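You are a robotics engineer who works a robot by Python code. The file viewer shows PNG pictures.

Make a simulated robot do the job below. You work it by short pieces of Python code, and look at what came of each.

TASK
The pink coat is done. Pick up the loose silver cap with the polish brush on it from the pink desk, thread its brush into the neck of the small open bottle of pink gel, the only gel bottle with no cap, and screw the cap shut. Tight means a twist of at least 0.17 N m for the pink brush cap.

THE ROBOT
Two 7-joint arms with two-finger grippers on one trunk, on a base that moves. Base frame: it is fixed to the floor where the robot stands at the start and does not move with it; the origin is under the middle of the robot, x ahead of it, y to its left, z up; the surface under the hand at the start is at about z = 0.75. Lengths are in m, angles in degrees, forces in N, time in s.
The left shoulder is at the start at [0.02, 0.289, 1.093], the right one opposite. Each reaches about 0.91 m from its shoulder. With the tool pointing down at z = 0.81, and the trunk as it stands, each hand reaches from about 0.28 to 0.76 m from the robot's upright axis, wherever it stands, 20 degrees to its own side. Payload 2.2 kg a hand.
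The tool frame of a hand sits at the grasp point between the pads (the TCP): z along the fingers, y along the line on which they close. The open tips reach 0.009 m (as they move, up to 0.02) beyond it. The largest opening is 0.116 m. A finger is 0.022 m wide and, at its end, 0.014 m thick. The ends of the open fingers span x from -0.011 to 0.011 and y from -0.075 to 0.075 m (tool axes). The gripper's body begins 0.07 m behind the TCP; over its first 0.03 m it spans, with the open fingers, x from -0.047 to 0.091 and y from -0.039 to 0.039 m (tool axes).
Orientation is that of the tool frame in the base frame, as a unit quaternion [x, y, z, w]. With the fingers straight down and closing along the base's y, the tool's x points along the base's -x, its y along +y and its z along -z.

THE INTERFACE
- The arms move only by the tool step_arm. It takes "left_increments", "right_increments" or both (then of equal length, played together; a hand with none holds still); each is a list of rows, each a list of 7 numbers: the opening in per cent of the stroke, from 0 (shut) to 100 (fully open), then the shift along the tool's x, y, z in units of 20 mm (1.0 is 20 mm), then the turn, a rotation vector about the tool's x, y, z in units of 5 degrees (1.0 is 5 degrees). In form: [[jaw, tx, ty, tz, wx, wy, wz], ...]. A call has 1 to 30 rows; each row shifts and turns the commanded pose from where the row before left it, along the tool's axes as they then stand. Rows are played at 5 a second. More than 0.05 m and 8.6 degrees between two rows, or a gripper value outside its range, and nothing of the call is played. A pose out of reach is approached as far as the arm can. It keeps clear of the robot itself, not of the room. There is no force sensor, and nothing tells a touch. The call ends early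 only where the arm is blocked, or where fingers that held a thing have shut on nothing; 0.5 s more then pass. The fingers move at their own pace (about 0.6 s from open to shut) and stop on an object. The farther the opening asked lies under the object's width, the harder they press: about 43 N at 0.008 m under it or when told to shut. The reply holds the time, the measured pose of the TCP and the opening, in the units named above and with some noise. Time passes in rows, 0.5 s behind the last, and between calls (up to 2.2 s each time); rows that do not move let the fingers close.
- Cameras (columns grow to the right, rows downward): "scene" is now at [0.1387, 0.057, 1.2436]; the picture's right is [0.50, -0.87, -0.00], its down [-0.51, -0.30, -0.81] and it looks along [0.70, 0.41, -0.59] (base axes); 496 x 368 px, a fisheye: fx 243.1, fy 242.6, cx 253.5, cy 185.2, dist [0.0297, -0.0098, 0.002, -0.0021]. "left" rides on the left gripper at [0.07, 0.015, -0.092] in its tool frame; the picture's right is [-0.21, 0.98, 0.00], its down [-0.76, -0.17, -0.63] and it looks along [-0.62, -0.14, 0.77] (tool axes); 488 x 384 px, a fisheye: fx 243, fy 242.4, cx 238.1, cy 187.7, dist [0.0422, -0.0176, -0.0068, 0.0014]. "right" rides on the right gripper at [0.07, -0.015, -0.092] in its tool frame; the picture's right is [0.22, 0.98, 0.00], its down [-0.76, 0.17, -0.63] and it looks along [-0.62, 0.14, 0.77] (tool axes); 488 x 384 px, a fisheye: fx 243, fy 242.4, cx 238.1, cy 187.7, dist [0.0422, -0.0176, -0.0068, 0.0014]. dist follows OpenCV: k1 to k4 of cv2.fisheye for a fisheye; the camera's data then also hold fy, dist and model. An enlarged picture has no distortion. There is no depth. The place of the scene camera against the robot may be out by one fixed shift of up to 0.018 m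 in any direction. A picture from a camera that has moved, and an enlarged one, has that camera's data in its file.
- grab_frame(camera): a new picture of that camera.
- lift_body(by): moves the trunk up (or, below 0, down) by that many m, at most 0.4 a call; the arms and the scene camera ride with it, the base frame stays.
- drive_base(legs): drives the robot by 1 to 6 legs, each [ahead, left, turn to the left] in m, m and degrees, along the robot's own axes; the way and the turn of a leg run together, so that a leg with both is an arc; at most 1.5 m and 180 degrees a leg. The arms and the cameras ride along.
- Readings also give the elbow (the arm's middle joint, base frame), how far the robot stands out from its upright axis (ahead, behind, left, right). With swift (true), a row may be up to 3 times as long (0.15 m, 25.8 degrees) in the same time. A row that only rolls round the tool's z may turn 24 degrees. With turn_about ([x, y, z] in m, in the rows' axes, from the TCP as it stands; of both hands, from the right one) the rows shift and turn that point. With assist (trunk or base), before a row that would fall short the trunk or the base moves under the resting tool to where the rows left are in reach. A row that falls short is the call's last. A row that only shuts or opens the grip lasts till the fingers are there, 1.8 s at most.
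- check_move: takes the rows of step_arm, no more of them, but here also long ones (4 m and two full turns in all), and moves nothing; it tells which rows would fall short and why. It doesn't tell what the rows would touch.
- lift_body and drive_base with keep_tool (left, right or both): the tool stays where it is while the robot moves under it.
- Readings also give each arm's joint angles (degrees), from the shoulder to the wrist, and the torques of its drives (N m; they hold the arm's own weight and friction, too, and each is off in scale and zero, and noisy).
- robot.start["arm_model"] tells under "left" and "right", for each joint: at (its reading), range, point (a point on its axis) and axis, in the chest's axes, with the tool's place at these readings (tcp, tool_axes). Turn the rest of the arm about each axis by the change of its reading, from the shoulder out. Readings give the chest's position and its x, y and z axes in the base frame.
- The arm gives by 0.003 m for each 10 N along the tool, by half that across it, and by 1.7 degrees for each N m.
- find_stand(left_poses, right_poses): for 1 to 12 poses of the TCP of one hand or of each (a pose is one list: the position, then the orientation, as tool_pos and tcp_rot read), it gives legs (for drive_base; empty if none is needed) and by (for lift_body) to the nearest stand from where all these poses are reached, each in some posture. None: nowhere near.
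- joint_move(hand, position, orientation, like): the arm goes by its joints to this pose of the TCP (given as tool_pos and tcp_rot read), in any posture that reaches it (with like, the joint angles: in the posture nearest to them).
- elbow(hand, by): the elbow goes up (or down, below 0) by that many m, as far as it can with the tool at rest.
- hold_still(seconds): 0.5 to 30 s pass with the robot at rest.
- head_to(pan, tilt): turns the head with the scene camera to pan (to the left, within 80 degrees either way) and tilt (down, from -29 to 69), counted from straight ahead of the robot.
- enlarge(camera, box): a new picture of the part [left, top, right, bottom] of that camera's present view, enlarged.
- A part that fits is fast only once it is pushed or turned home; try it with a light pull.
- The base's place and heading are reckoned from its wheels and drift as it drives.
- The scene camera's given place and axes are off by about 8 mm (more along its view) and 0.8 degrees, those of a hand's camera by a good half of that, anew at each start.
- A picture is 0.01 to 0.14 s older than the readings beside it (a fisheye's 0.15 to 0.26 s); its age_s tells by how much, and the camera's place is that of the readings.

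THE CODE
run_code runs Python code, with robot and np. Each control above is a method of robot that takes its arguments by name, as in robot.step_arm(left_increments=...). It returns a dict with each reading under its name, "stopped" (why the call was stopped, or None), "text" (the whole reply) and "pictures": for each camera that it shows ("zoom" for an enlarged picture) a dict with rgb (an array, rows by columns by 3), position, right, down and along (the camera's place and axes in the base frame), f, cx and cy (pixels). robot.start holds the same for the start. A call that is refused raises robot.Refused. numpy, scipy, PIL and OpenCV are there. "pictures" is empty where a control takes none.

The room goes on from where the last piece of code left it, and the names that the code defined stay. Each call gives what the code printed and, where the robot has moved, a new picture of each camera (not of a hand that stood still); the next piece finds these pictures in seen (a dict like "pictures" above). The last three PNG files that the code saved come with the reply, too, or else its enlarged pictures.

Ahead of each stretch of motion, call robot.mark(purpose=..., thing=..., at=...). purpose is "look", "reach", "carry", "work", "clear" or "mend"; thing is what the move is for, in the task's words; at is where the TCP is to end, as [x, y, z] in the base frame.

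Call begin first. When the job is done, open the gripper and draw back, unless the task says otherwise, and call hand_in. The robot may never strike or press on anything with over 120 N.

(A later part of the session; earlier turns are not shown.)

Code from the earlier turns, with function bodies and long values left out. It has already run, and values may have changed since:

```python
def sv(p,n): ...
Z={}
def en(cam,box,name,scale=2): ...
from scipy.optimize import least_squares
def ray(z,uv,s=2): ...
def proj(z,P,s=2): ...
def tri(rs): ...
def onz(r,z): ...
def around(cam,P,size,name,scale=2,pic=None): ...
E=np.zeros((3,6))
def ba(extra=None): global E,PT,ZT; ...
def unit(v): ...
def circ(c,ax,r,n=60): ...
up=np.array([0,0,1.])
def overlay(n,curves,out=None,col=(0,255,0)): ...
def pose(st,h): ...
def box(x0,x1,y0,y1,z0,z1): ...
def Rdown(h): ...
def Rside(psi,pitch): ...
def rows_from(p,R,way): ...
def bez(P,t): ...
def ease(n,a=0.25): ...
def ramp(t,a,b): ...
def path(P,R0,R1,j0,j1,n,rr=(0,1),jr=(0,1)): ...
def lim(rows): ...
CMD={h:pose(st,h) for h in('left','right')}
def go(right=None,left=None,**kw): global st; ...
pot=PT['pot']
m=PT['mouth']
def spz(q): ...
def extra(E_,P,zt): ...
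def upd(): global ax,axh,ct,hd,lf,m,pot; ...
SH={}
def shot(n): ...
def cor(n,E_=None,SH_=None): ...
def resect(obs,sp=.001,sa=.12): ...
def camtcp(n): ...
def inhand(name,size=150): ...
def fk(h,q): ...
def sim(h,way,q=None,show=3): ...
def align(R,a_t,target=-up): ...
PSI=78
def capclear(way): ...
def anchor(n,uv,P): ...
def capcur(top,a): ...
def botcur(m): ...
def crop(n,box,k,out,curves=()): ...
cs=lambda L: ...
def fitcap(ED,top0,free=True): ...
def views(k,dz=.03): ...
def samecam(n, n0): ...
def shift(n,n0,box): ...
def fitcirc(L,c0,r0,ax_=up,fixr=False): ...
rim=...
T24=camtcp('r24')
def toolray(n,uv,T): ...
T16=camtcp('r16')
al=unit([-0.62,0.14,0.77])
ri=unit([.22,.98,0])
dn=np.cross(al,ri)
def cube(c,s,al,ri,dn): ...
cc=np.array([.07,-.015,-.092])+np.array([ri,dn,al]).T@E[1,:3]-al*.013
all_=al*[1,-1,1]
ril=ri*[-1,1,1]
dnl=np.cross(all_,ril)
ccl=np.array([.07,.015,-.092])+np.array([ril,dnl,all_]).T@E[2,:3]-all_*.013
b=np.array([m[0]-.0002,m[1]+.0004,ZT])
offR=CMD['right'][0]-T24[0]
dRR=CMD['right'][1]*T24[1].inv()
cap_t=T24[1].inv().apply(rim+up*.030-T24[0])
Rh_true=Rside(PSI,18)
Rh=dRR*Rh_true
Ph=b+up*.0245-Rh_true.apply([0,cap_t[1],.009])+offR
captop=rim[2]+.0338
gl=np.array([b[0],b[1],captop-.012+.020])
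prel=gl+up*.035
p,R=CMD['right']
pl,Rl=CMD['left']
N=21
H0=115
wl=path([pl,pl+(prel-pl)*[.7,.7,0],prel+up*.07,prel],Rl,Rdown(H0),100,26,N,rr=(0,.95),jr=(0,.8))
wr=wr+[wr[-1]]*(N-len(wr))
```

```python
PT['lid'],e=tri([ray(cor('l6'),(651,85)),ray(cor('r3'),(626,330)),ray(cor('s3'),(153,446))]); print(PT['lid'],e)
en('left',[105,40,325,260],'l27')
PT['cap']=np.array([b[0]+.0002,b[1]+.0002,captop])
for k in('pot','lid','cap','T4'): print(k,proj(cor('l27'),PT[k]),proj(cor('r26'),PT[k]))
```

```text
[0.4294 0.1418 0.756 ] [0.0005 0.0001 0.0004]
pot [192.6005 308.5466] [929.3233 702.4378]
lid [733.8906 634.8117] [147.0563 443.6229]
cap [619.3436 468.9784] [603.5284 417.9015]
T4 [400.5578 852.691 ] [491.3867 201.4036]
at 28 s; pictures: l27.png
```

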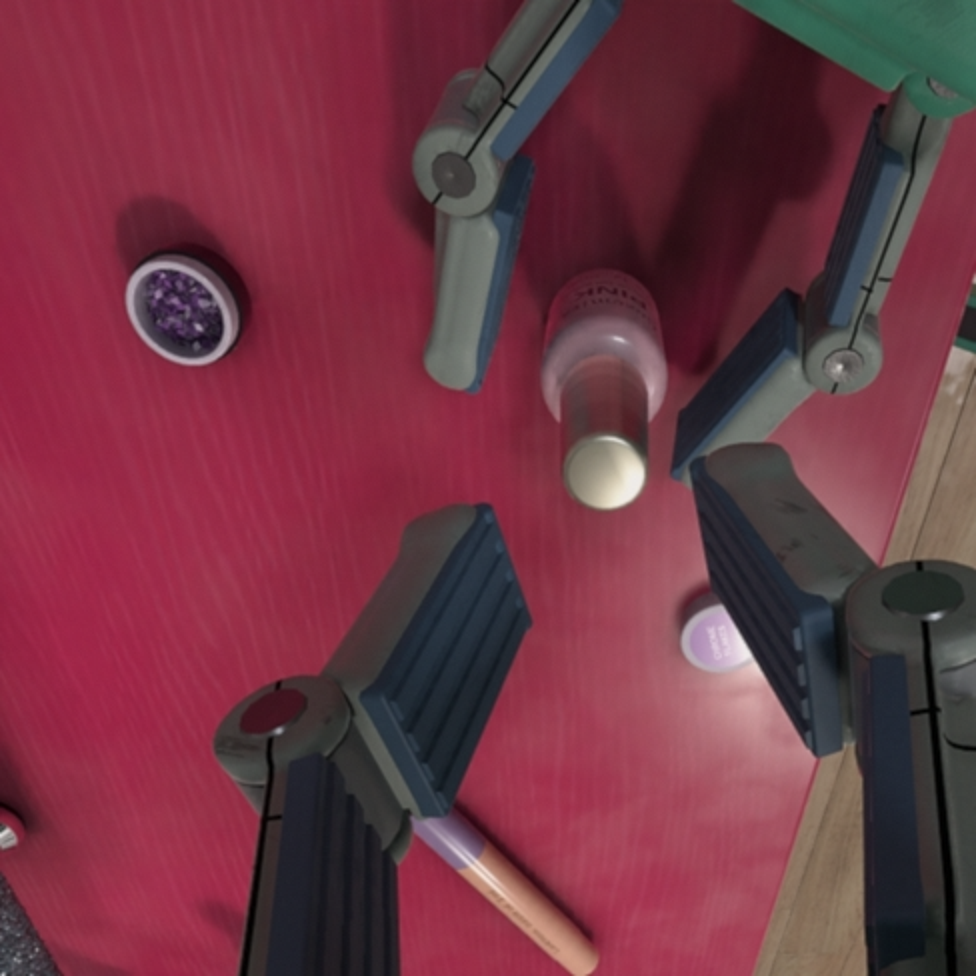

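```python
def local(O,known,sp={'s':.002,'r':.004,'l':.004},sa={'s':.2,'r':.5,'l':.4}):
    keys=list(O); shots=sorted({shot(n) for k in O for n,_ in O[k]})
    P0=np.array([known[k][0] if k in known else tri([ray(cor(n),uv) for n,uv in O[k]])[0] for k in keys])
    def res(x):
        S={s:x[6*i:6*i+6] for i,s in enumerate(shots)}; P=x[6*len(shots):].reshape(-1,3); r=[]; C={}
        for k,q in zip(keys,P):
            for n,uv in O[k]:
                if n not in C: C[n]=cor(n,SH_=S)
                o,d=ray(C[n],uv); r+=list(np.cross(q-o,d)/(.0005 if k.startswith('c_') else .0002))
            if k in known: r+=list((q-known[k][0])/known[k][1])
        for s in shots: r+=list(S[s][:3]/sp[s[0]])+list(S[s][3:]/np.radians(sa[s[0]]))
        return np.array(r)
    s=least_squares(res,np.r_[np.zeros(6*len(shots)),P0.ravel()],x_scale=1e-3)
    for i,k in enumerate(shots): SH[k]=s.x[6*i:6*i+6]; print(k[0],(SH[k][:3]*1e3).round(1),np.degrees(SH[k][3:]).round(2))
    Q=dict(zip(keys,s.x[6*len(shots):].reshape(-1,3))); print('cost',s.cost)
    for k in keys: print(k,((Q[k]-b)*1e3).round(1),[round(np.linalg.norm(np.cross(Q[k]-ray(cor(n),uv)[0],ray(cor(n),uv)[1]))*1e3,2) for n,uv in O[k]])
    return Q
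O={'pot':[('l27',(183,309)),('r26',(929,690)),('s26',(449,221))],'lid':[('l26',(701,820)),('r26',(155,424))],
'cap':[('l26',(487,511)),('r26',(620,385)),('s26',(453,433))],
'pinF':[('l27',(453,175)),('r26',(857,829)),('s26',(720,498))],'pinN':[('l26',(937,306)),('r26',(169,709)),('s26',(450,892))],
'c_F':[('l26',(245,352)),('r26',(661,629))],'c_N':[('l26',(614,514)),('r26',(362,567)),('s26',(208,683))],
'c_Lfar':[('l26',(347,795)),('r26',(787,22)),('s26',(395,206))]}
Q=local(O,{'pot':(pot,.0002),'lid':(PT['lid'],.0005),'cap':(PT['cap'],.0008)})
Tr=camtcp('r26'); Tl=camtcp('l26')
print('R',(Tr[0]-b)*1e3,(CMD['right'][0]-Tr[0])*1e3,np.degrees((Tr[1]*Rh_true.inv()).as_rotvec()))
print('L',(Tl[0]-b)*1e3,(CMD['left'][0]-Tl[0])*1e3,np.degrees((Tl[1]*CMD['left'][1].inv()).as_rotvec()))
it=lambda T,q:T[1].inv().apply(q-T[0])*1e3
for k in('pinF','pinN','c_F','c_N','cap'): print(k,it(Tr,Q[k]))
print('bottle in R tool',it(Tr,b+up*.0245)); print('Lfar',it(Tl,Q['c_Lfar']),'cap',it(Tl,Q['cap']))
cur=botcur(np.array([b[0],b[1],m[2]]))[2:]+capcur(Q['cap'],-up)[:2]
for n in('r26','s26','l26'): overlay(n,cur,n+'.png')
```

```text
l [ 2.1 -1.  -1.9] [-0.16  0.38 -0.44]
r [-3.   3.9 -1. ] [ 0.2   0.69 -0.32]
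s [ 0.3 -0.5  1.2] [-0.07  0.01 -0.12]
cost 9.890709061802225
pot [94.8 13.  12.5] [np.float64(0.11), np.float64(0.12), np.float64(0.15)]
lid [-53.9  80.9   6.6] [np.float64(0.14), np.float64(0.13)]
cap [-0.3  0.  78.7] [np.float64(0.07), np.float64(0.13), np.float64(0.11)]
pinF [ 34.  -34.1  47.3] [np.float64(0.12), np.float64(0.16), np.float64(0.2)]
pinN [-44.1 -17.7  48.4] [np.float64(0.1), np.float64(0.07), np.float64(0.12)]
c_F [26.   8.7 33.1] [np.float64(0.13), np.float64(0.13)]
c_N [-20.2  19.   33.2] [np.float64(0.52), np.float64(0.55), np.float64(0.05)]
c_Lfar [  9.   15.4 104.4] [np.float64(0.5), np.float64(0.47), np.float64(0.31)]
R [-2.4722 -8.4155 27.6802] [2.7791 3.5821 0.2083] [ 0.0705 -0.2151 -0.0142]
L [ -0.0949  -2.8586 123.6158] [ 0.0949  2.8586 -2.1462] [0.1325 0.2652 0.549 ]
pinF [ 13.1697  41.0443 -22.6684]
pinN [ 14.4065 -38.726  -23.2833]
c_F [12.0167 24.3385 19.9847]
c_N [ 12.4383 -23.0447  20.2978]
cap [51.2252  0.5011 -7.4148]
bottle in R tool [-0.3425  0.6554  9.3005]
Lfar [-12.4901 -16.1623  19.1771] cap [-2.5075 -1.1507 44.9146]
at 28 s; pictures: r26.png, s26.png, l26.png
```

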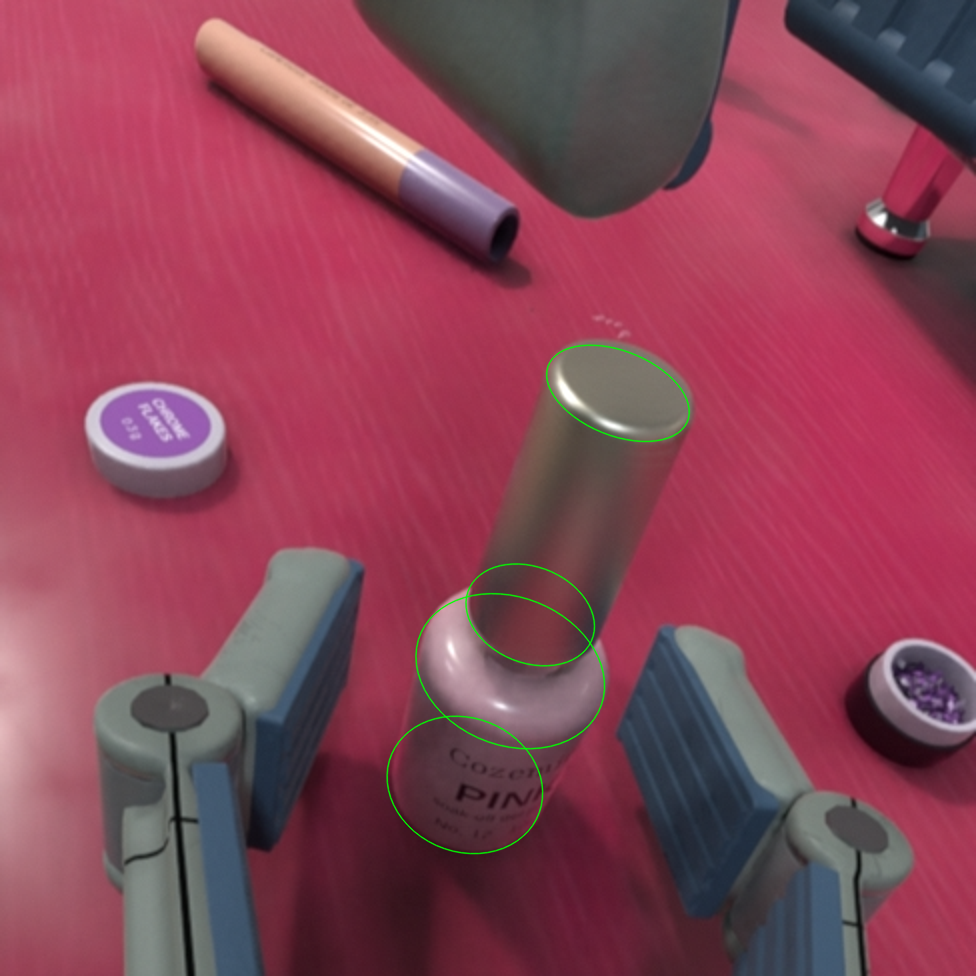

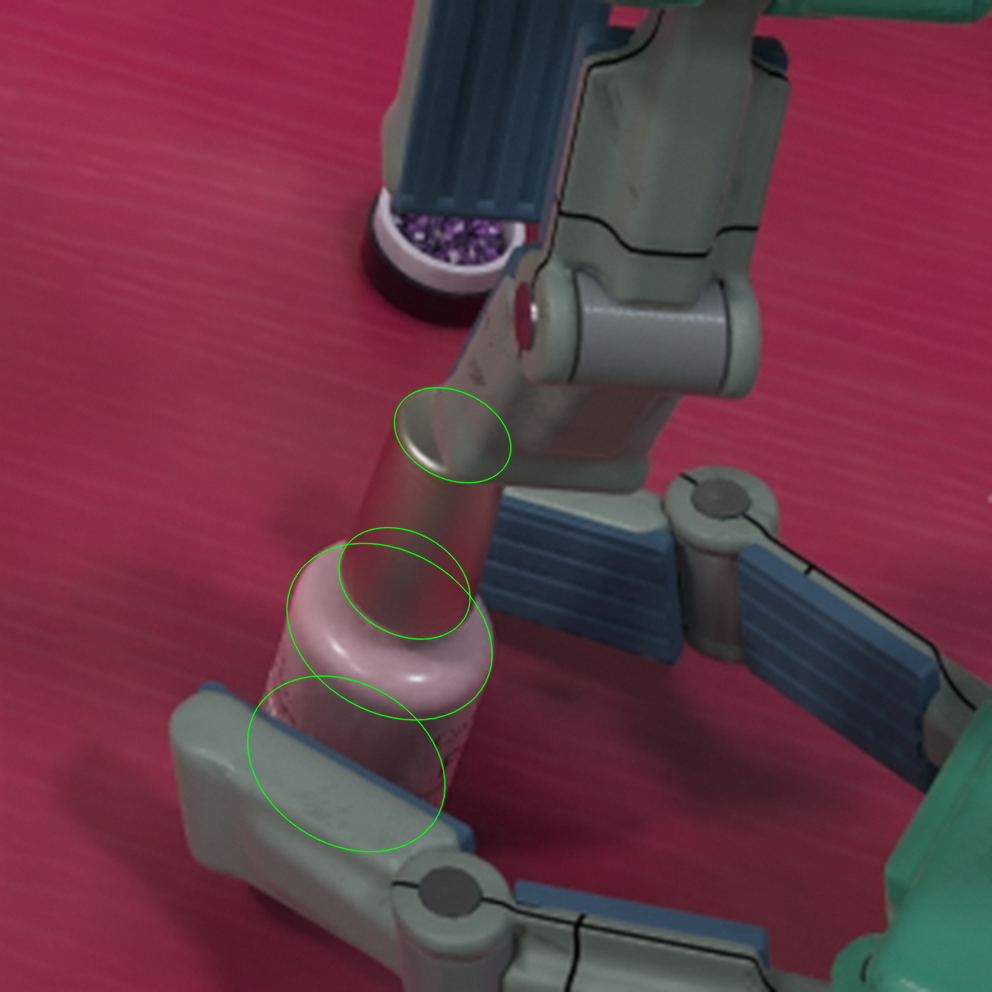

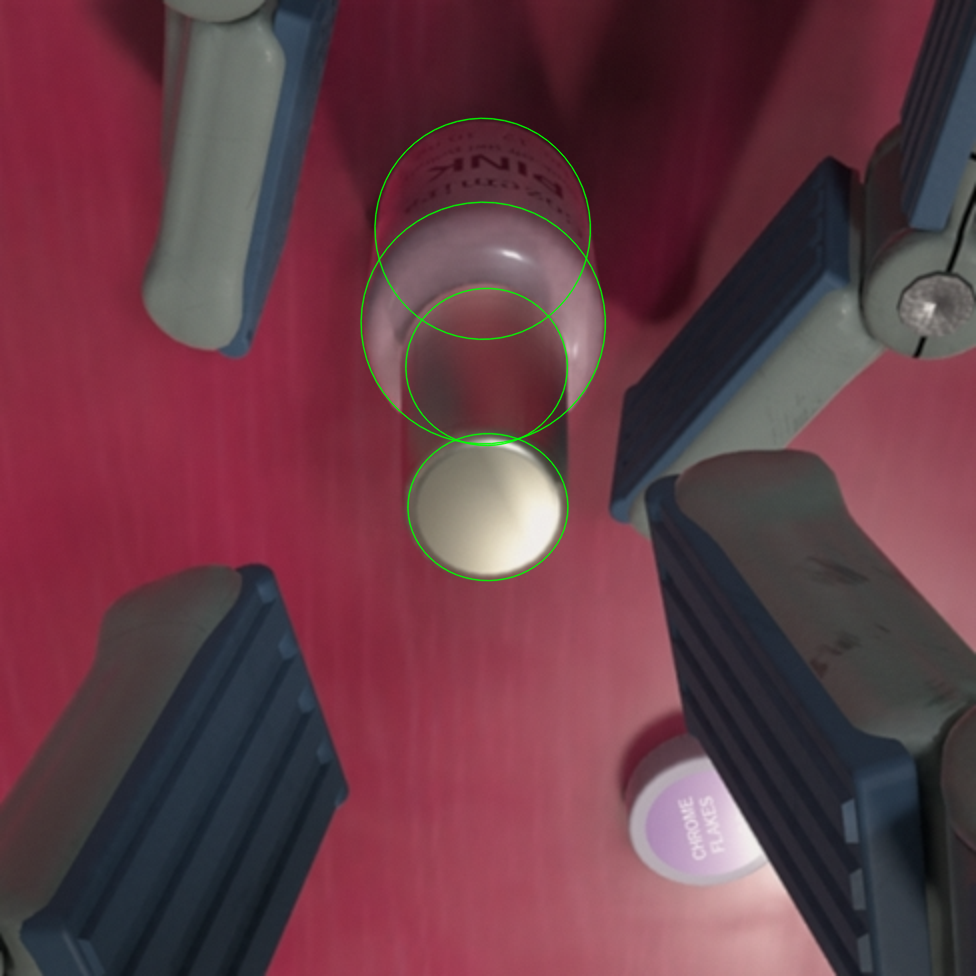

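```python
cn=[]
for uv in((270,570),(347,795),(647,487),(688,730)):
    o,d=toolray('l26',uv,Tl); cn.append(o+d*(.0192-o[2])/d[2])
cn=np.array(cn); print(cn*1e3,cn.mean(0)*1e3)
CL=cn.mean(0)
now=Tl[0]+Tl[1].apply(CL); d=np.array([b[0],b[1],Q['cap'][2]+.002])-now; print('left move',d*1e3); assert np.linalg.norm(d[:2])<.006
p,R=CMD['right']; pl,Rl=CMD['left']
wl=path([pl,pl+d*[1,1,.4],pl+d],Rl,Rl,26,22,6,jr=(0,.1))
go(right=[(p,R,j) for j in(33,27,23,19,14,14)],left=wl)
def v2(k):
    en('right',[170,20,370,220],'r%d'%k); around('scene',m+up*.02,50,'s%d'%k); en('left',[160,70,320,230],'l%d'%k)
v2(28)
```

```text
[[  9.0041 -15.7376  19.2   ]
 [-13.0021 -15.9396  19.2   ]
 [  9.2382  13.786   19.2   ]
 [-13.0016  13.4845  19.2   ]] [-1.9404 -1.1017 19.2   ]
left move [  0.0268   0.5889 -23.7121]
right 6 rows, max step (np.float64(0.0), np.float64(0.0))
left 6 rows, max step (np.float64(0.005311723730570397), np.float64(0.0))
right pos [0.4835 0.0554 0.7786] err mm [-0.3 -1.1  1.1] rot err [ 0.2   0.15 -0.35] grip 0.0208 
 q [71.5, 27.8, 74.9, 98.0, 27.6, -2.8, 41.5] 
 tau [18.47, -1.44, 9.6, 2.99, 0.0, -0.89, -0.15] elbow [0.3334, -0.4327, 0.9722]
left pos [0.4835 0.0612 0.8485] err mm [-0.  -0.7  1.1] rot err [-0.13  0.22 -0.09] grip 0.0242 
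 q [135.1, -16.9, 20.2, 96.5, -4.7, -36.3, 144.8] 
 tau [21.6, 5.44, 0.06, -5.44, 0.1, 0.19, -0.07] elbow [0.2839, 0.1732, 1.313]
stopped None t 29.3 chest [0.0049, -0.0007, 1.0876] [-0.0011, 0.0019, 0.2]
at 29 s; pictures: scene, right, left, r28.png, s28.png, l28.png
```

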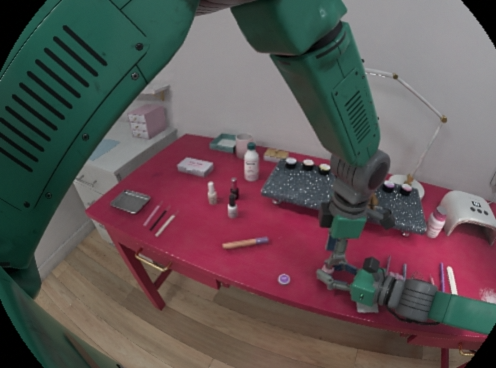

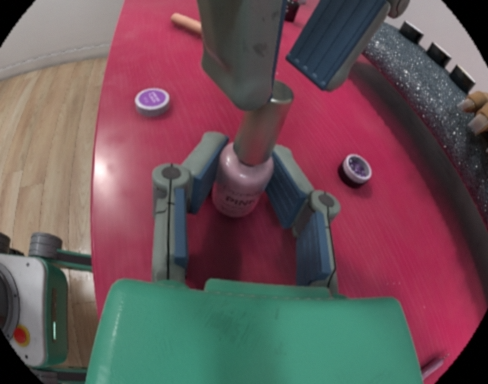

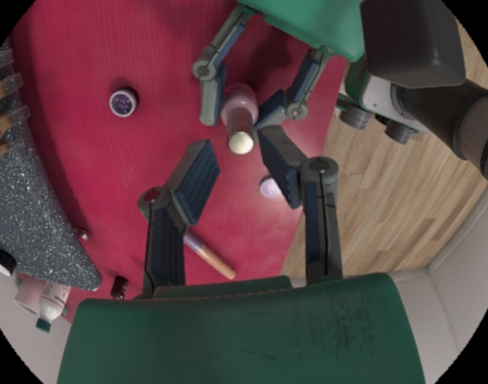

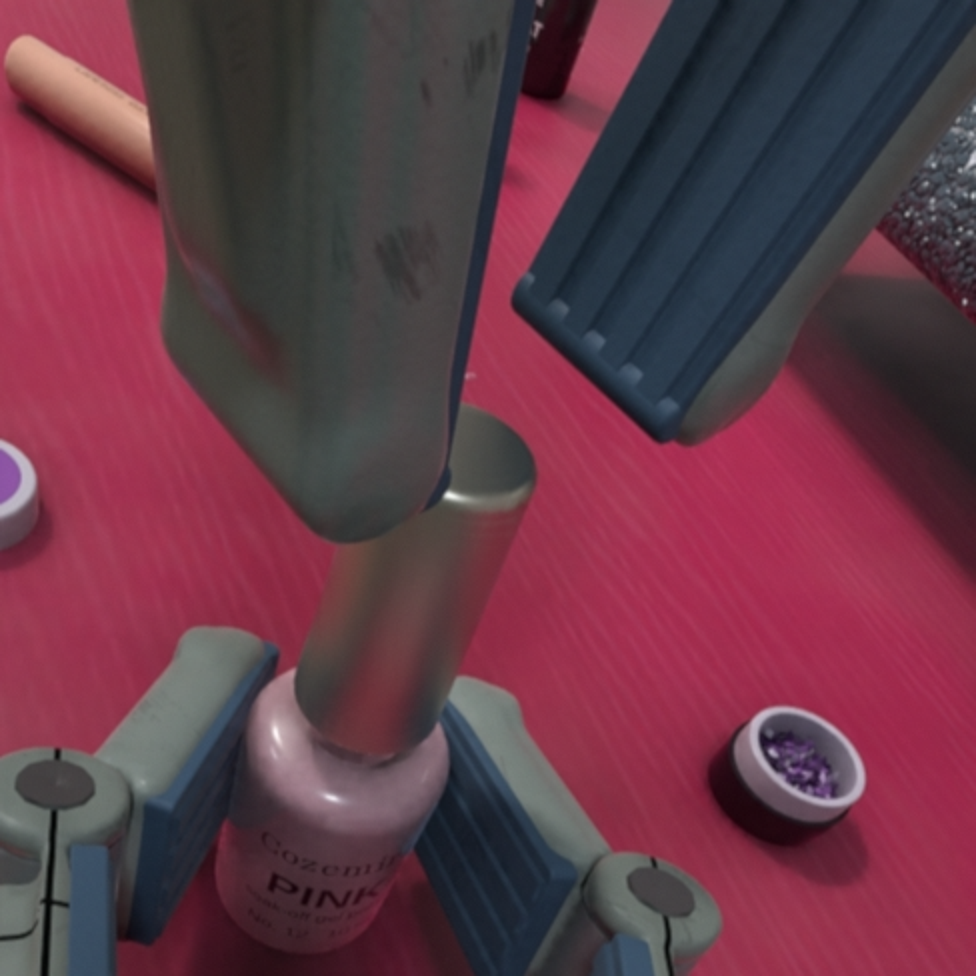

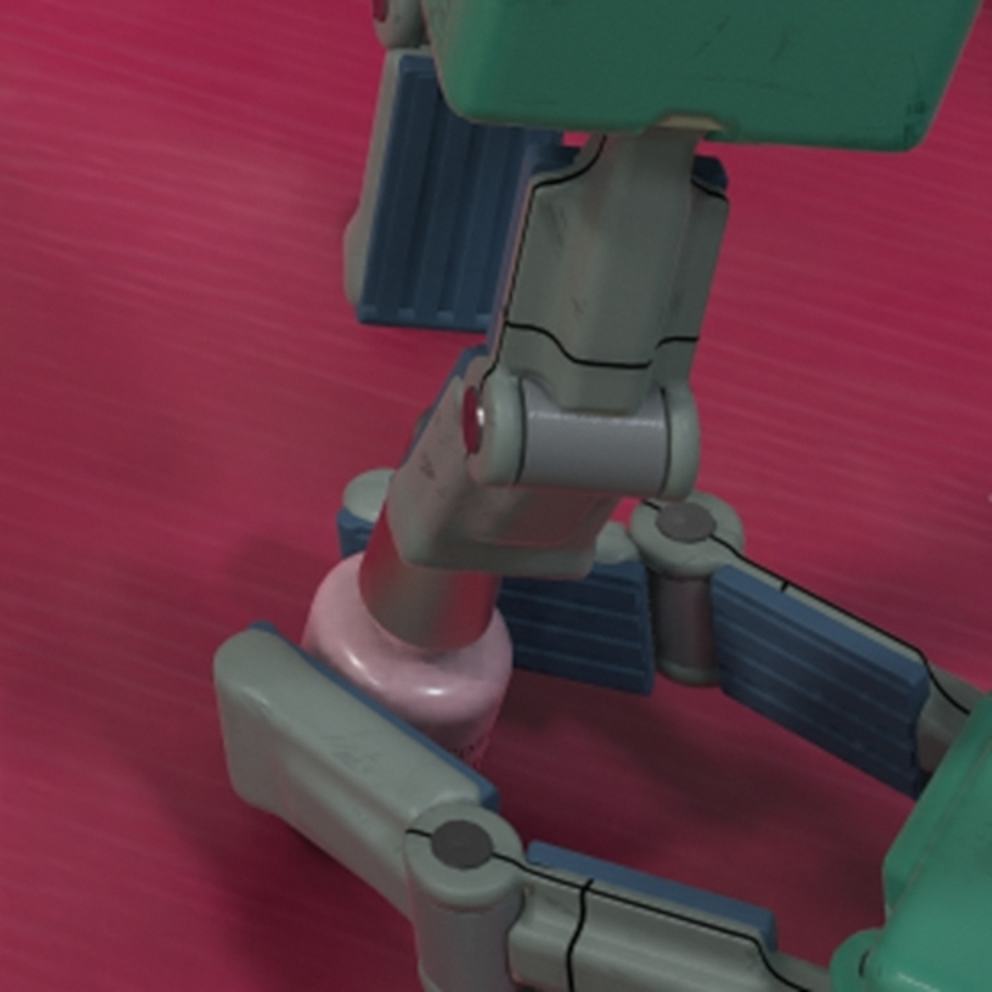

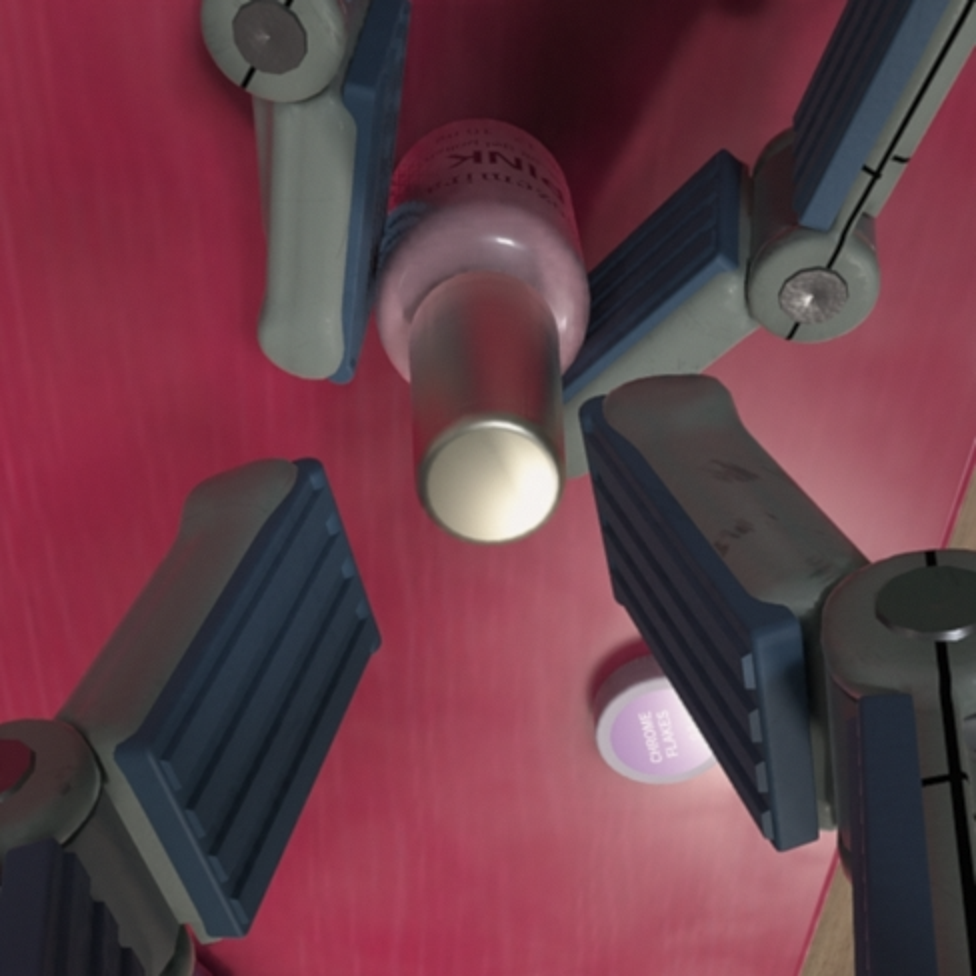

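```python
en('left',[90,40,310,260],'l29')
print('scene static',shift('s28','s26',(20,20,300,300)))
samecam('s28','s26')
print(proj(cor('l29'),pot))
```

```text
scene static [1.1595 0.2784]
[235.0774 344.8711]
at 29 s; pictures: l29.png
```

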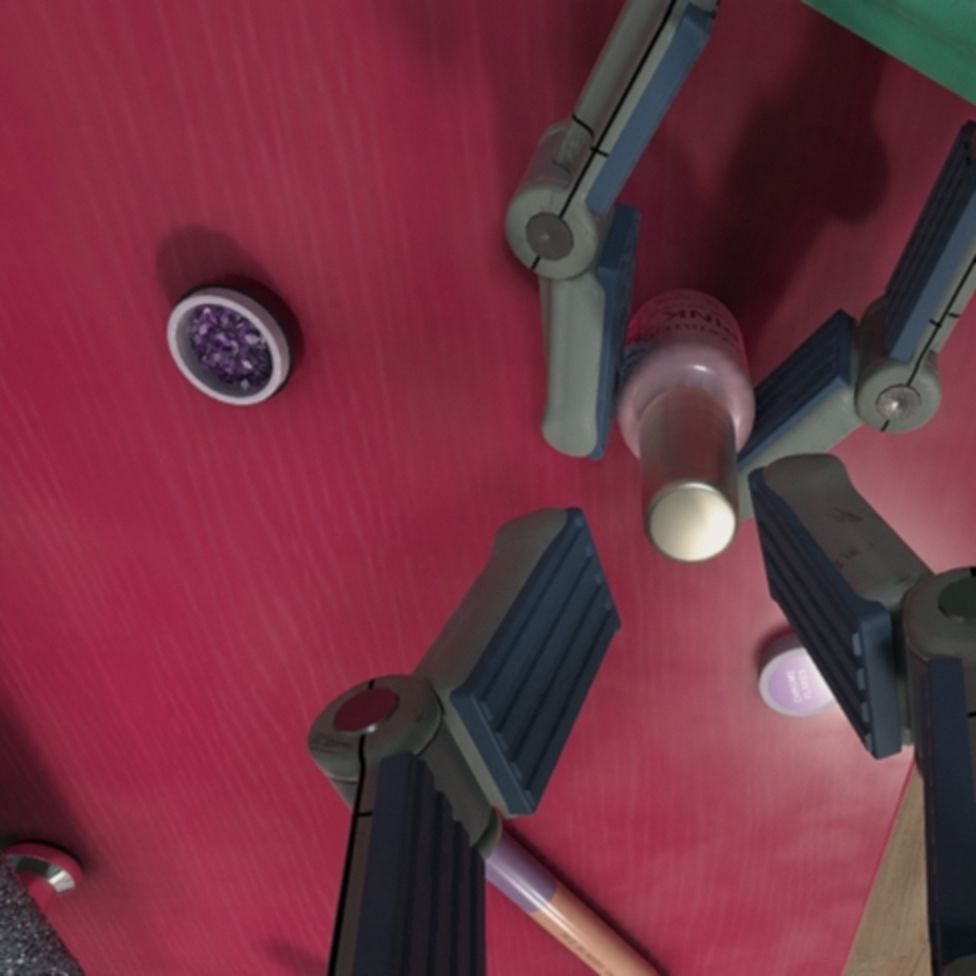

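```python
def xfer(n0,uv,n):
    # same pixel direction in the camera's own axes, other crop
    z0,z=Z[n0],Z[n]; x=((uv[0]+.5)/2-.5-z0['cx'])/z0['f']; y=((uv[1]+.5)/2-.5-z0['cy'])/z0['f']
    return ((z['f']*x+z['cx']+.5)*2-.5,(z['f']*y+z['cy']+.5)*2-.5)
en('right',[130,20,350,240],'r29'); dl=shift('r29','r26',(70,370,240,510)); print('lid shift',dl)
O={'pot':[('l29',(229,345)),('r28',(799,759)),('s28',(450,221))],'lid':[('l28',(661,727)),('r29',(155+dl[0],424+dl[1]))],
'pinF':[('l28',(271,37)),('r28',(660,892)),('s28',(686,522))],'pinN':[('l28',(813,295)),('r28',(55,784)),('s28',(463,844))],
'c_Lfar':[('l28',(381,644)),('r28',(512,303)),('s28',(359,320))],'c_Lnear':[('l28',(318,463)),('r28',(662,441))]}
Q2=local(O,{'pot':(pot,.0002),'lid':(Q['lid'],.0002)})
def fitaxis(ED,base0,hc0):
    # bottle base circle, cap rim and cap top share one axis
    def res(x):
        base=x[:3]; a=unit([x[3],x[4],1]); r=[]
        for n,kind,L in ED:
            z=cor(n)
            for uv in L:
                o,d=ray(z,uv)
                if kind=='side': r.append(abs((base-o)@unit(np.cross(a,d)))-x[6]); continue
                h,rad={'base':(.0012,x[6]-.0002),'rim':(x[5]-.0338,x[7]),'top':(x[5]-.0005,x[8])}[kind]
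                c=base+a*h; q=o+d*((c-o)@a)/(d@a); r.append(np.linalg.norm(q-c)-rad)
        return np.r_[np.array(r)/.0002,(x[6]-.0137)/.00015,(x[7]-.0089)/.00015,(x[8]-.0073)/.00015,(x[2]-base0[2])/.001,(x[5]-hc0)/.005]
    s=least_squares(res,np.r_[base0,0,0,hc0,.0137,.0089,.0073],x_scale=[1e-3]*3+[.02]*2+[1e-3]*4); x=s.x; a=unit([x[3],x[4],1])
    print('cost',s.cost.round(1),'base',((x[:3]-b)*1e3).round(2),'lean',np.degrees(x[3:5]).round(2),'dims',(x[5:]*1e3).round(2),'top',((x[:3]+a*x[5]-b)*1e3).round(2))
    return x[:3],a,x[5]
ED=[('l28','top',[(418,485),(430,517),(490,544),(548,522),(564,485)]),('l28','rim',[(411,325),(435,288),(483,272),(530,286),(556,322)]),('l28','base',[(400,160),(435,129),(478,119),(525,131),(560,165)]),
('r28','top',[(470,405),(510,425),(533,456),(536,478)]),('r28','rim',[(295,685),(308,725),(340,749),(380,757),(420,742),(440,715)]),('r28','base',[(217,870),(232,915),(265,944),(305,954),(350,942),(380,910)]),
('s28','rim',[(361,585),(375,620),(405,642),(440,650),(475,640),(494,615)])]
base,av,hc=fitaxis(ED,b,.0787)
ED0=[('l26','top',[(408,511),(425,553),(487,578),(548,553),(566,511)]),('l26','rim',[(402,355),(430,304),(483,284),(538,304),(566,352)]),('l26','base',[(388,180),(425,138),(482,121),(540,138),(577,180)]),
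('r26','top',[(560,353),(600,339),(650,352),(685,382),(693,410)]),('r26','rim',[(470,600),(484,640),(515,661),(550,666),(585,653),(599,632)]),('r26','base',[(393,780),(405,817),(435,843),(472,852),(512,843),(538,815)]),
('s26','rim',[(343,570),(355,606),(385,630),(420,638),(455,628),(475,603)])]
fitaxis(ED0,b,.0787)
Tl=camtcp('l28'); print('L',(Tl[0]-b)*1e3,(CMD['left'][0]-Tl[0])*1e3,np.degrees((Tl[1]*CMD['left'][1].inv()).as_rotvec()))
print(it(Tl,Q2['c_Lfar']),it(Tl,Q2['c_Lnear']))
cn=np.array([(lambda o,d:o+d*(.0195-o[2])/d[2])(*toolray('l28',uv,Tl)) for uv in((318,463),(381,644),(581,408),(616,598))]); print(cn*1e3); CL=cn.mean(0)
print('pad centre',(Tl[0]+Tl[1].apply(CL)-b)*1e3)
def allcur(base,av,hc): return [circ(base+av*.0012,av,.0135),circ(base+av*.034,av,.0137),circ(base+av*(hc-.0338),av,.0089),circ(base+av*(hc-.0005),av,.0073)]
for n in('r28','s28','l28'): overlay(n,allcur(base,av,hc),n+'.png')
```

```text
lid shift [-2.4676  0.7662]
l [ 2.6 -0.4 -3.8] [-0.28  0.24 -0.37]
r [-2.9  3.  -1.2] [-0.13  0.67 -0.18]
s [ 0.2 -0.5  1.1] [-0.04  0.01 -0.05]
cost 6.047517622476204
pot [94.8 13.  12.5] [np.float64(0.14), np.float64(0.04), np.float64(0.11)]
lid [-53.9  80.9   6.6] [np.float64(0.05), np.float64(0.03)]
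pinF [ 27.7 -30.9  47.1] [np.float64(0.1), np.float64(0.06), np.float64(0.14)]
pinN [-36.6 -17.1  48.1] [np.float64(0.11), np.float64(0.1), np.float64(0.02)]
c_Lfar [ 6.9 15.7 83.6] [np.float64(0.52), np.float64(0.5), np.float64(0.1)]
c_Lnear [16.2 -3.9 83.3] [np.float64(0.34), np.float64(0.34)]
cost 25.5 base [-0.21 -2.99  1.16] lean [-0.83  0.19] dims [78.67 13.58  8.87  7.32] top [-1.34 -2.73 79.83]
cost 12.9 base [ 0.21 -0.39  0.66] lean [-0.31  0.03] dims [79.   13.54  8.87  7.25] top [-0.22 -0.36 79.66]
L [ -0.2388  -1.4611 102.4534] [ 0.2656  2.05   -4.696 ] [0.3062 0.3703 0.3298]
[-12.2897 -13.8198  18.9425] [  9.4017 -13.8928  19.0008]
[[  8.787  -13.9718  19.5   ]
 [-13.2797 -13.8665  19.5   ]
 [  8.7043  11.6793  19.5   ]
 [-13.1289  11.4515  19.5   ]]
pad centre [-0.2551  1.1612 82.9668]
at 29 s; pictures: r28.png, s28.png, l28.png
```

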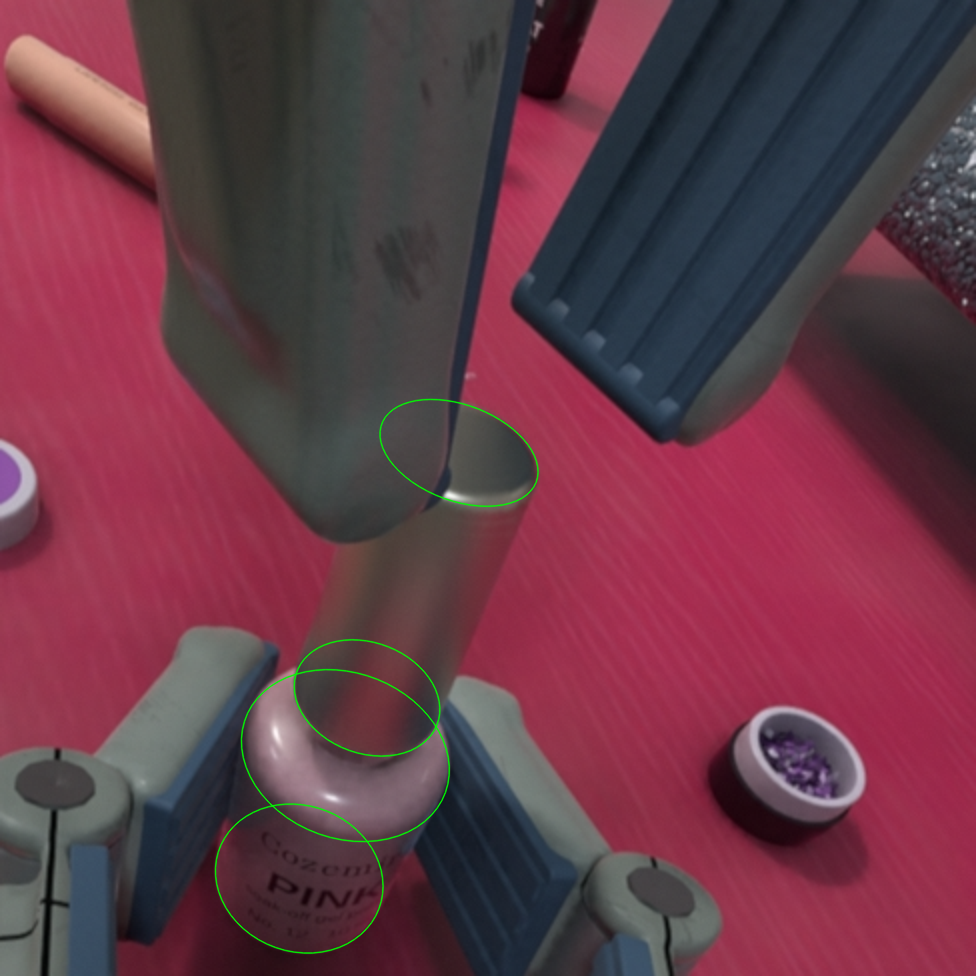

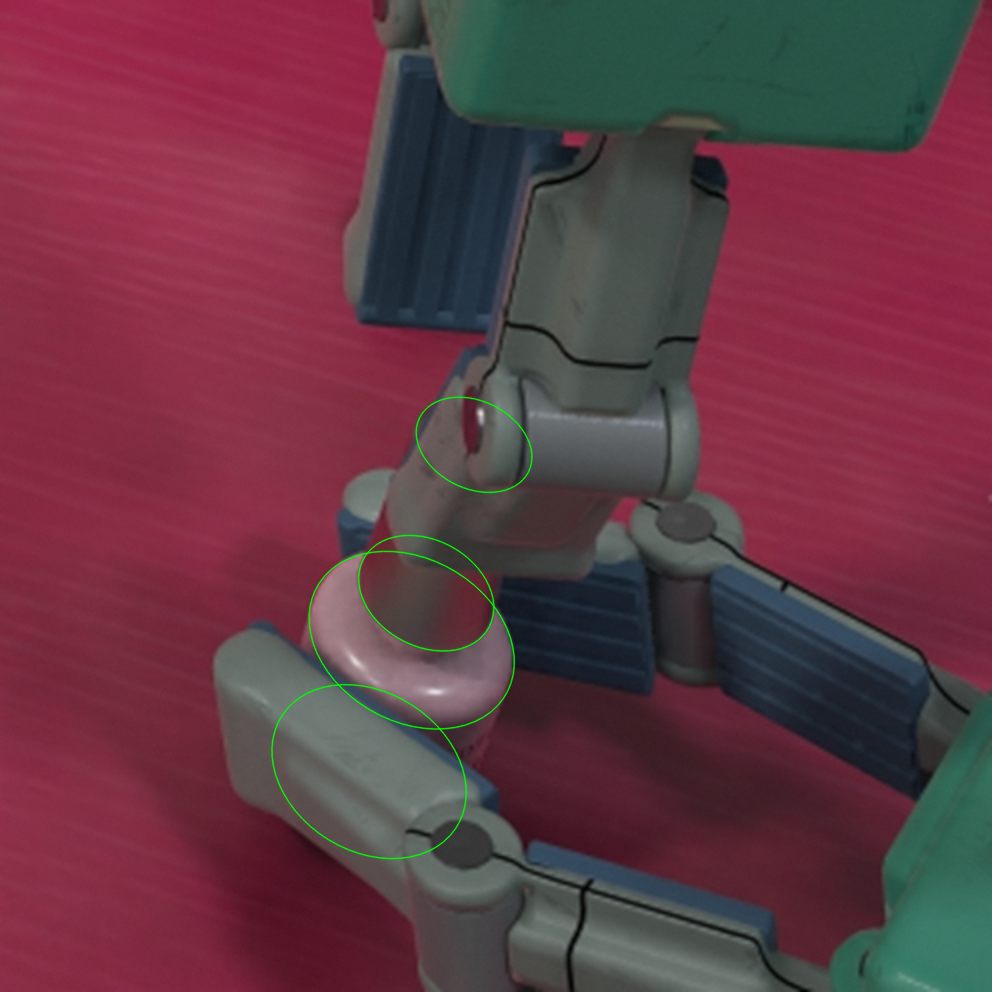

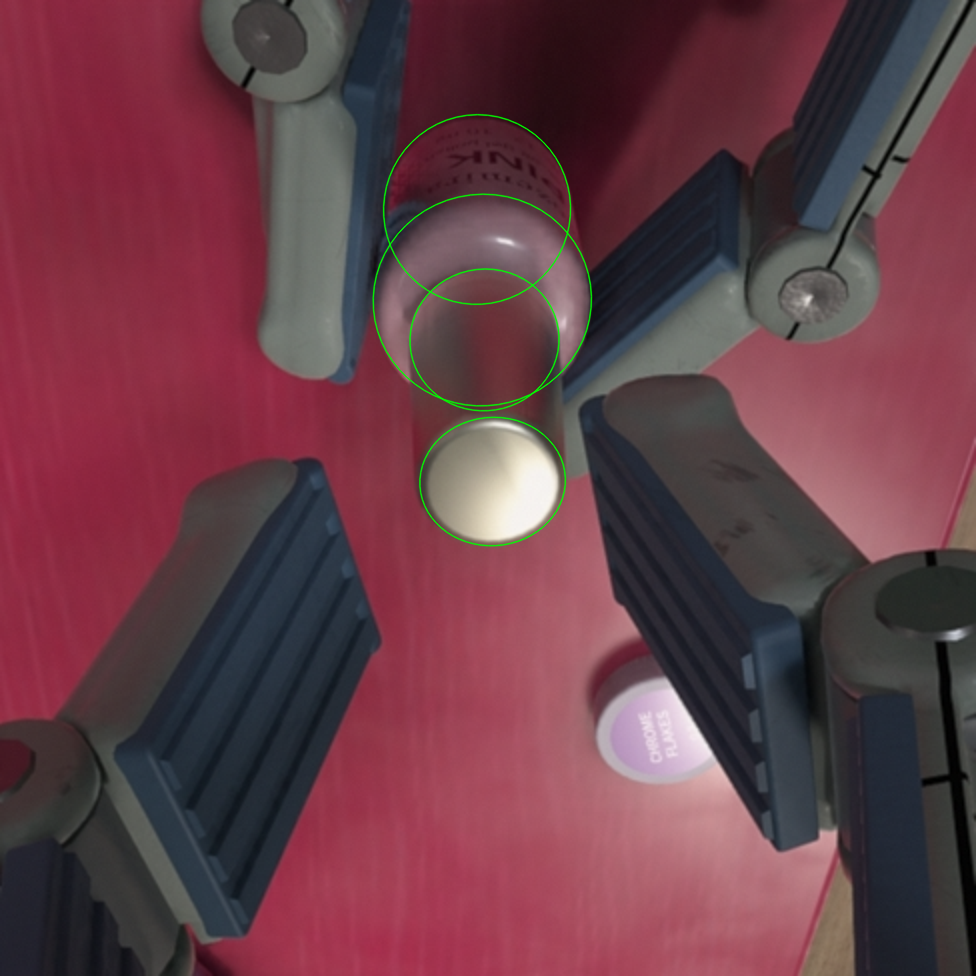

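```python
pl,Rl=CMD['left']
d=np.array([-.0009,-.0035,-.0150])
robot.mark(purpose='reach',thing='silver cap on the pink gel bottle',at=(pl+d).tolist())
go(left=path([pl,pl+d*[1,1,.3],pl+d],Rl,Rl,22,22,4))
v2(30)
```

```text
left 4 rows, max step (np.float64(0.004964856193278838), np.float64(0.0))
left pos [0.4823 0.0573 0.8363] err mm [-0.3 -1.1  3.9] rot err [-0.13  0.22  0.07] grip 0.0242 
 q [133.5, -17.9, 19.8, 96.1, -4.4, -34.9, 145.0] 
 tau [22.35, 5.56, 0.42, -4.75, 0.04, 0.18, -0.14] elbow [0.2907, 0.1676, 1.3034]
stopped None t 30.4 chest [0.0049, -0.0007, 1.0876] [-0.0011, 0.0019, 0.2]
at 30 s; pictures: scene, left, r30.png, s30.png, l30.png
```

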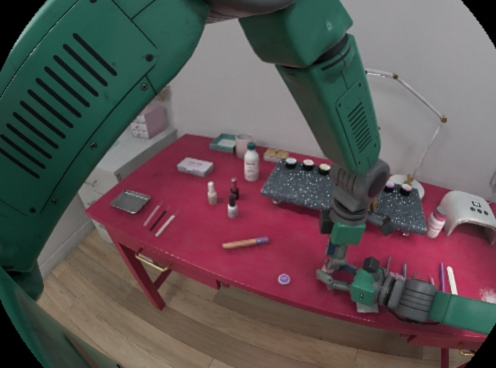

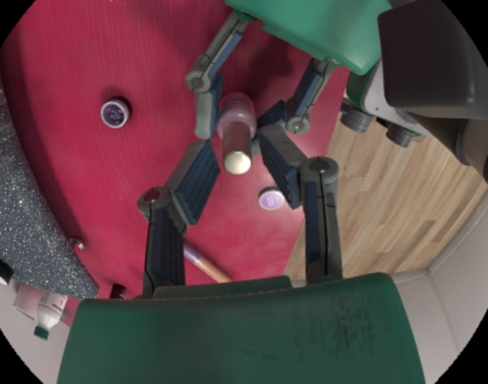

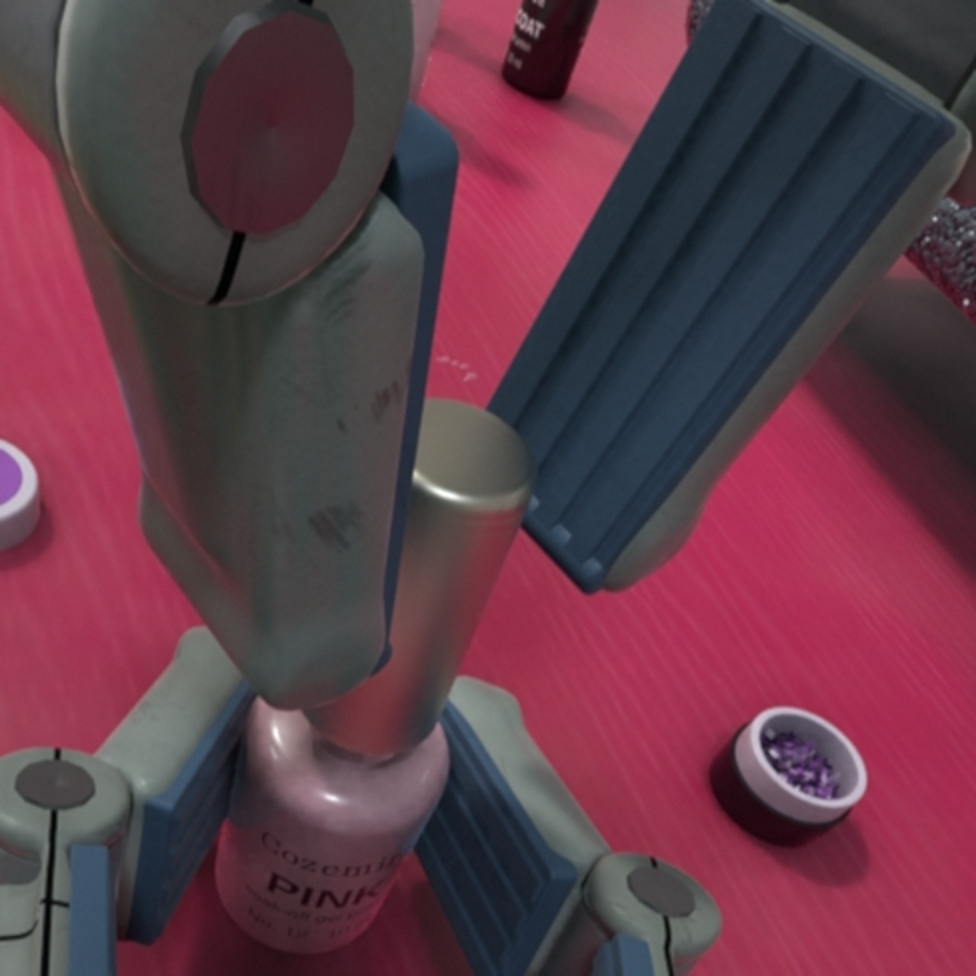

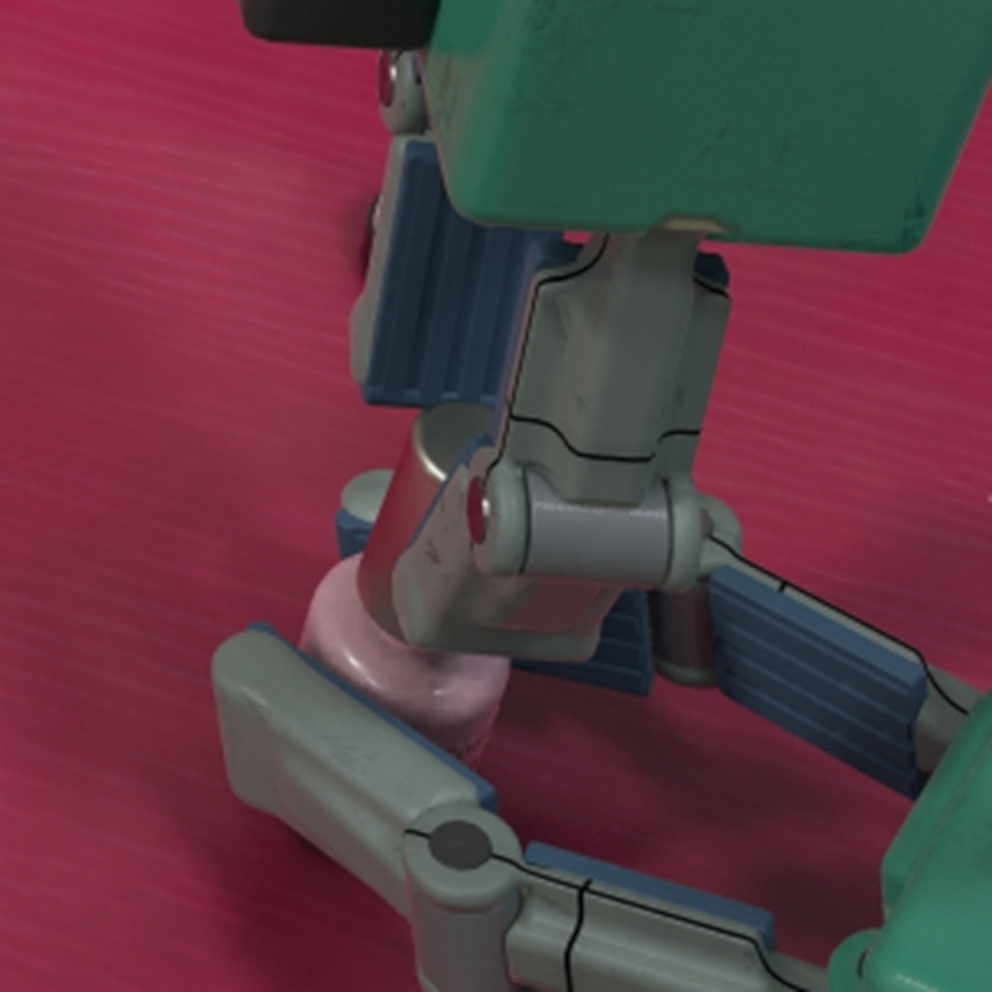

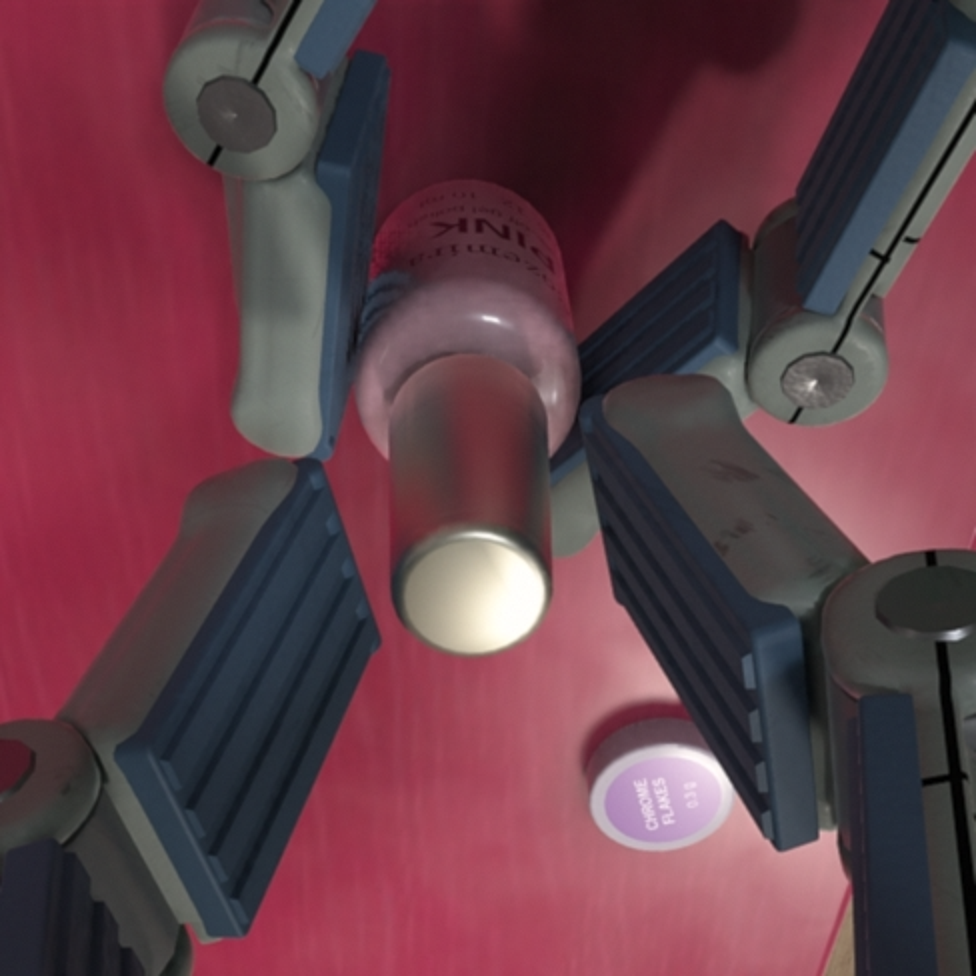

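```python
O={'pot':[('r30',(801,760))],'lid':[('l30',(661,797))],
'pinF':[('l30',(236,114)),('r30',(660,892)),('s30',(684,523))],'pinN':[('l30',(817,380)),('r30',(55,784)),('s30',(461,845))],
'c_Lfar':[('l30',(381,644)),('s30',(365,400))],'c_Lnear':[('l30',(318,463)),('r30',(585,592))],'cap':[('l30',(472,592)),('r30',(459,448))]}
Q3=local(O,{'pot':(pot,.0002),'lid':(Q['lid'],.0002),'pinF':(Q2['pinF'],.0002),'pinN':(Q2['pinN'],.0002),'cap':(base+av*hc,.0005)})
Tl=camtcp('l30'); Tr=camtcp('r30')
print('pad centre',(Tl[0]+Tl[1].apply(CL)-b)*1e3,'cap in tool',it(Tl,Q3['cap']),CL*1e3)
cr=Tr[0]+Tr[1].apply(np.vstack(cube(cc,.013,al,ri,dn))); cl=Tl[0]+Tl[1].apply(np.vstack(cube(ccl,.013,all_,ril,dnl)))
print('right cube top',cr[:,2].max(),'left cube bottom',cl[:,2].min(),'right cube radial',np.linalg.norm(cr[:,:2]-base[:2],axis=1).min())
around('scene',cr.mean(0)+[0,.03,.02],90,'s31')
pl,Rl=CMD['left']
def turnway(p,h0,dh,dz,j,n): return [(p-up*dz*t,Rdown(h0-dh*t),j) for t in ease(n,.2)]
print(robot.check_move(left_increments=rows_from(pl,Rl,turnway(pl,H0,305,.003,7,20)))['text'])
```

```text
l [ 2.6  0.7 -3.6] [ 0.05  0.01 -0.09]
r [-2.   2.8 -2. ] [ 0.19  0.43 -0.16]
s [ 0.3 -0.2  0.2] [ 0.04  0.01 -0.05]
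cost 3.2504639789364695
pot [94.8 13.  12.5] [np.float64(0.06)]
lid [-53.9  80.9   6.6] [np.float64(0.0)]
pinF [ 27.8 -30.9  47.1] [np.float64(0.03), np.float64(0.06), np.float64(0.05)]
pinN [-36.6 -17.1  48.1] [np.float64(0.07), np.float64(0.03), np.float64(0.01)]
c_Lfar [ 5.7 11.6 70.5] [np.float64(0.31), np.float64(0.31)]
c_Lnear [15.  -7.7 68.7] [np.float64(0.34), np.float64(0.34)]
cap [-1.2 -2.9 79.7] [np.float64(0.09), np.float64(0.05)]
pad centre [-1.4161 -2.5627 68.4627] cap in tool [-1.8338 -1.1876  8.2991] [-2.2293 -1.1769 19.5   ]
right cube top 0.9070925253965876 left cube bottom 0.9244456390029185 right cube radial 0.06270228049581097
every row is in reach
at 30 s; pictures: scene, s31.png
```

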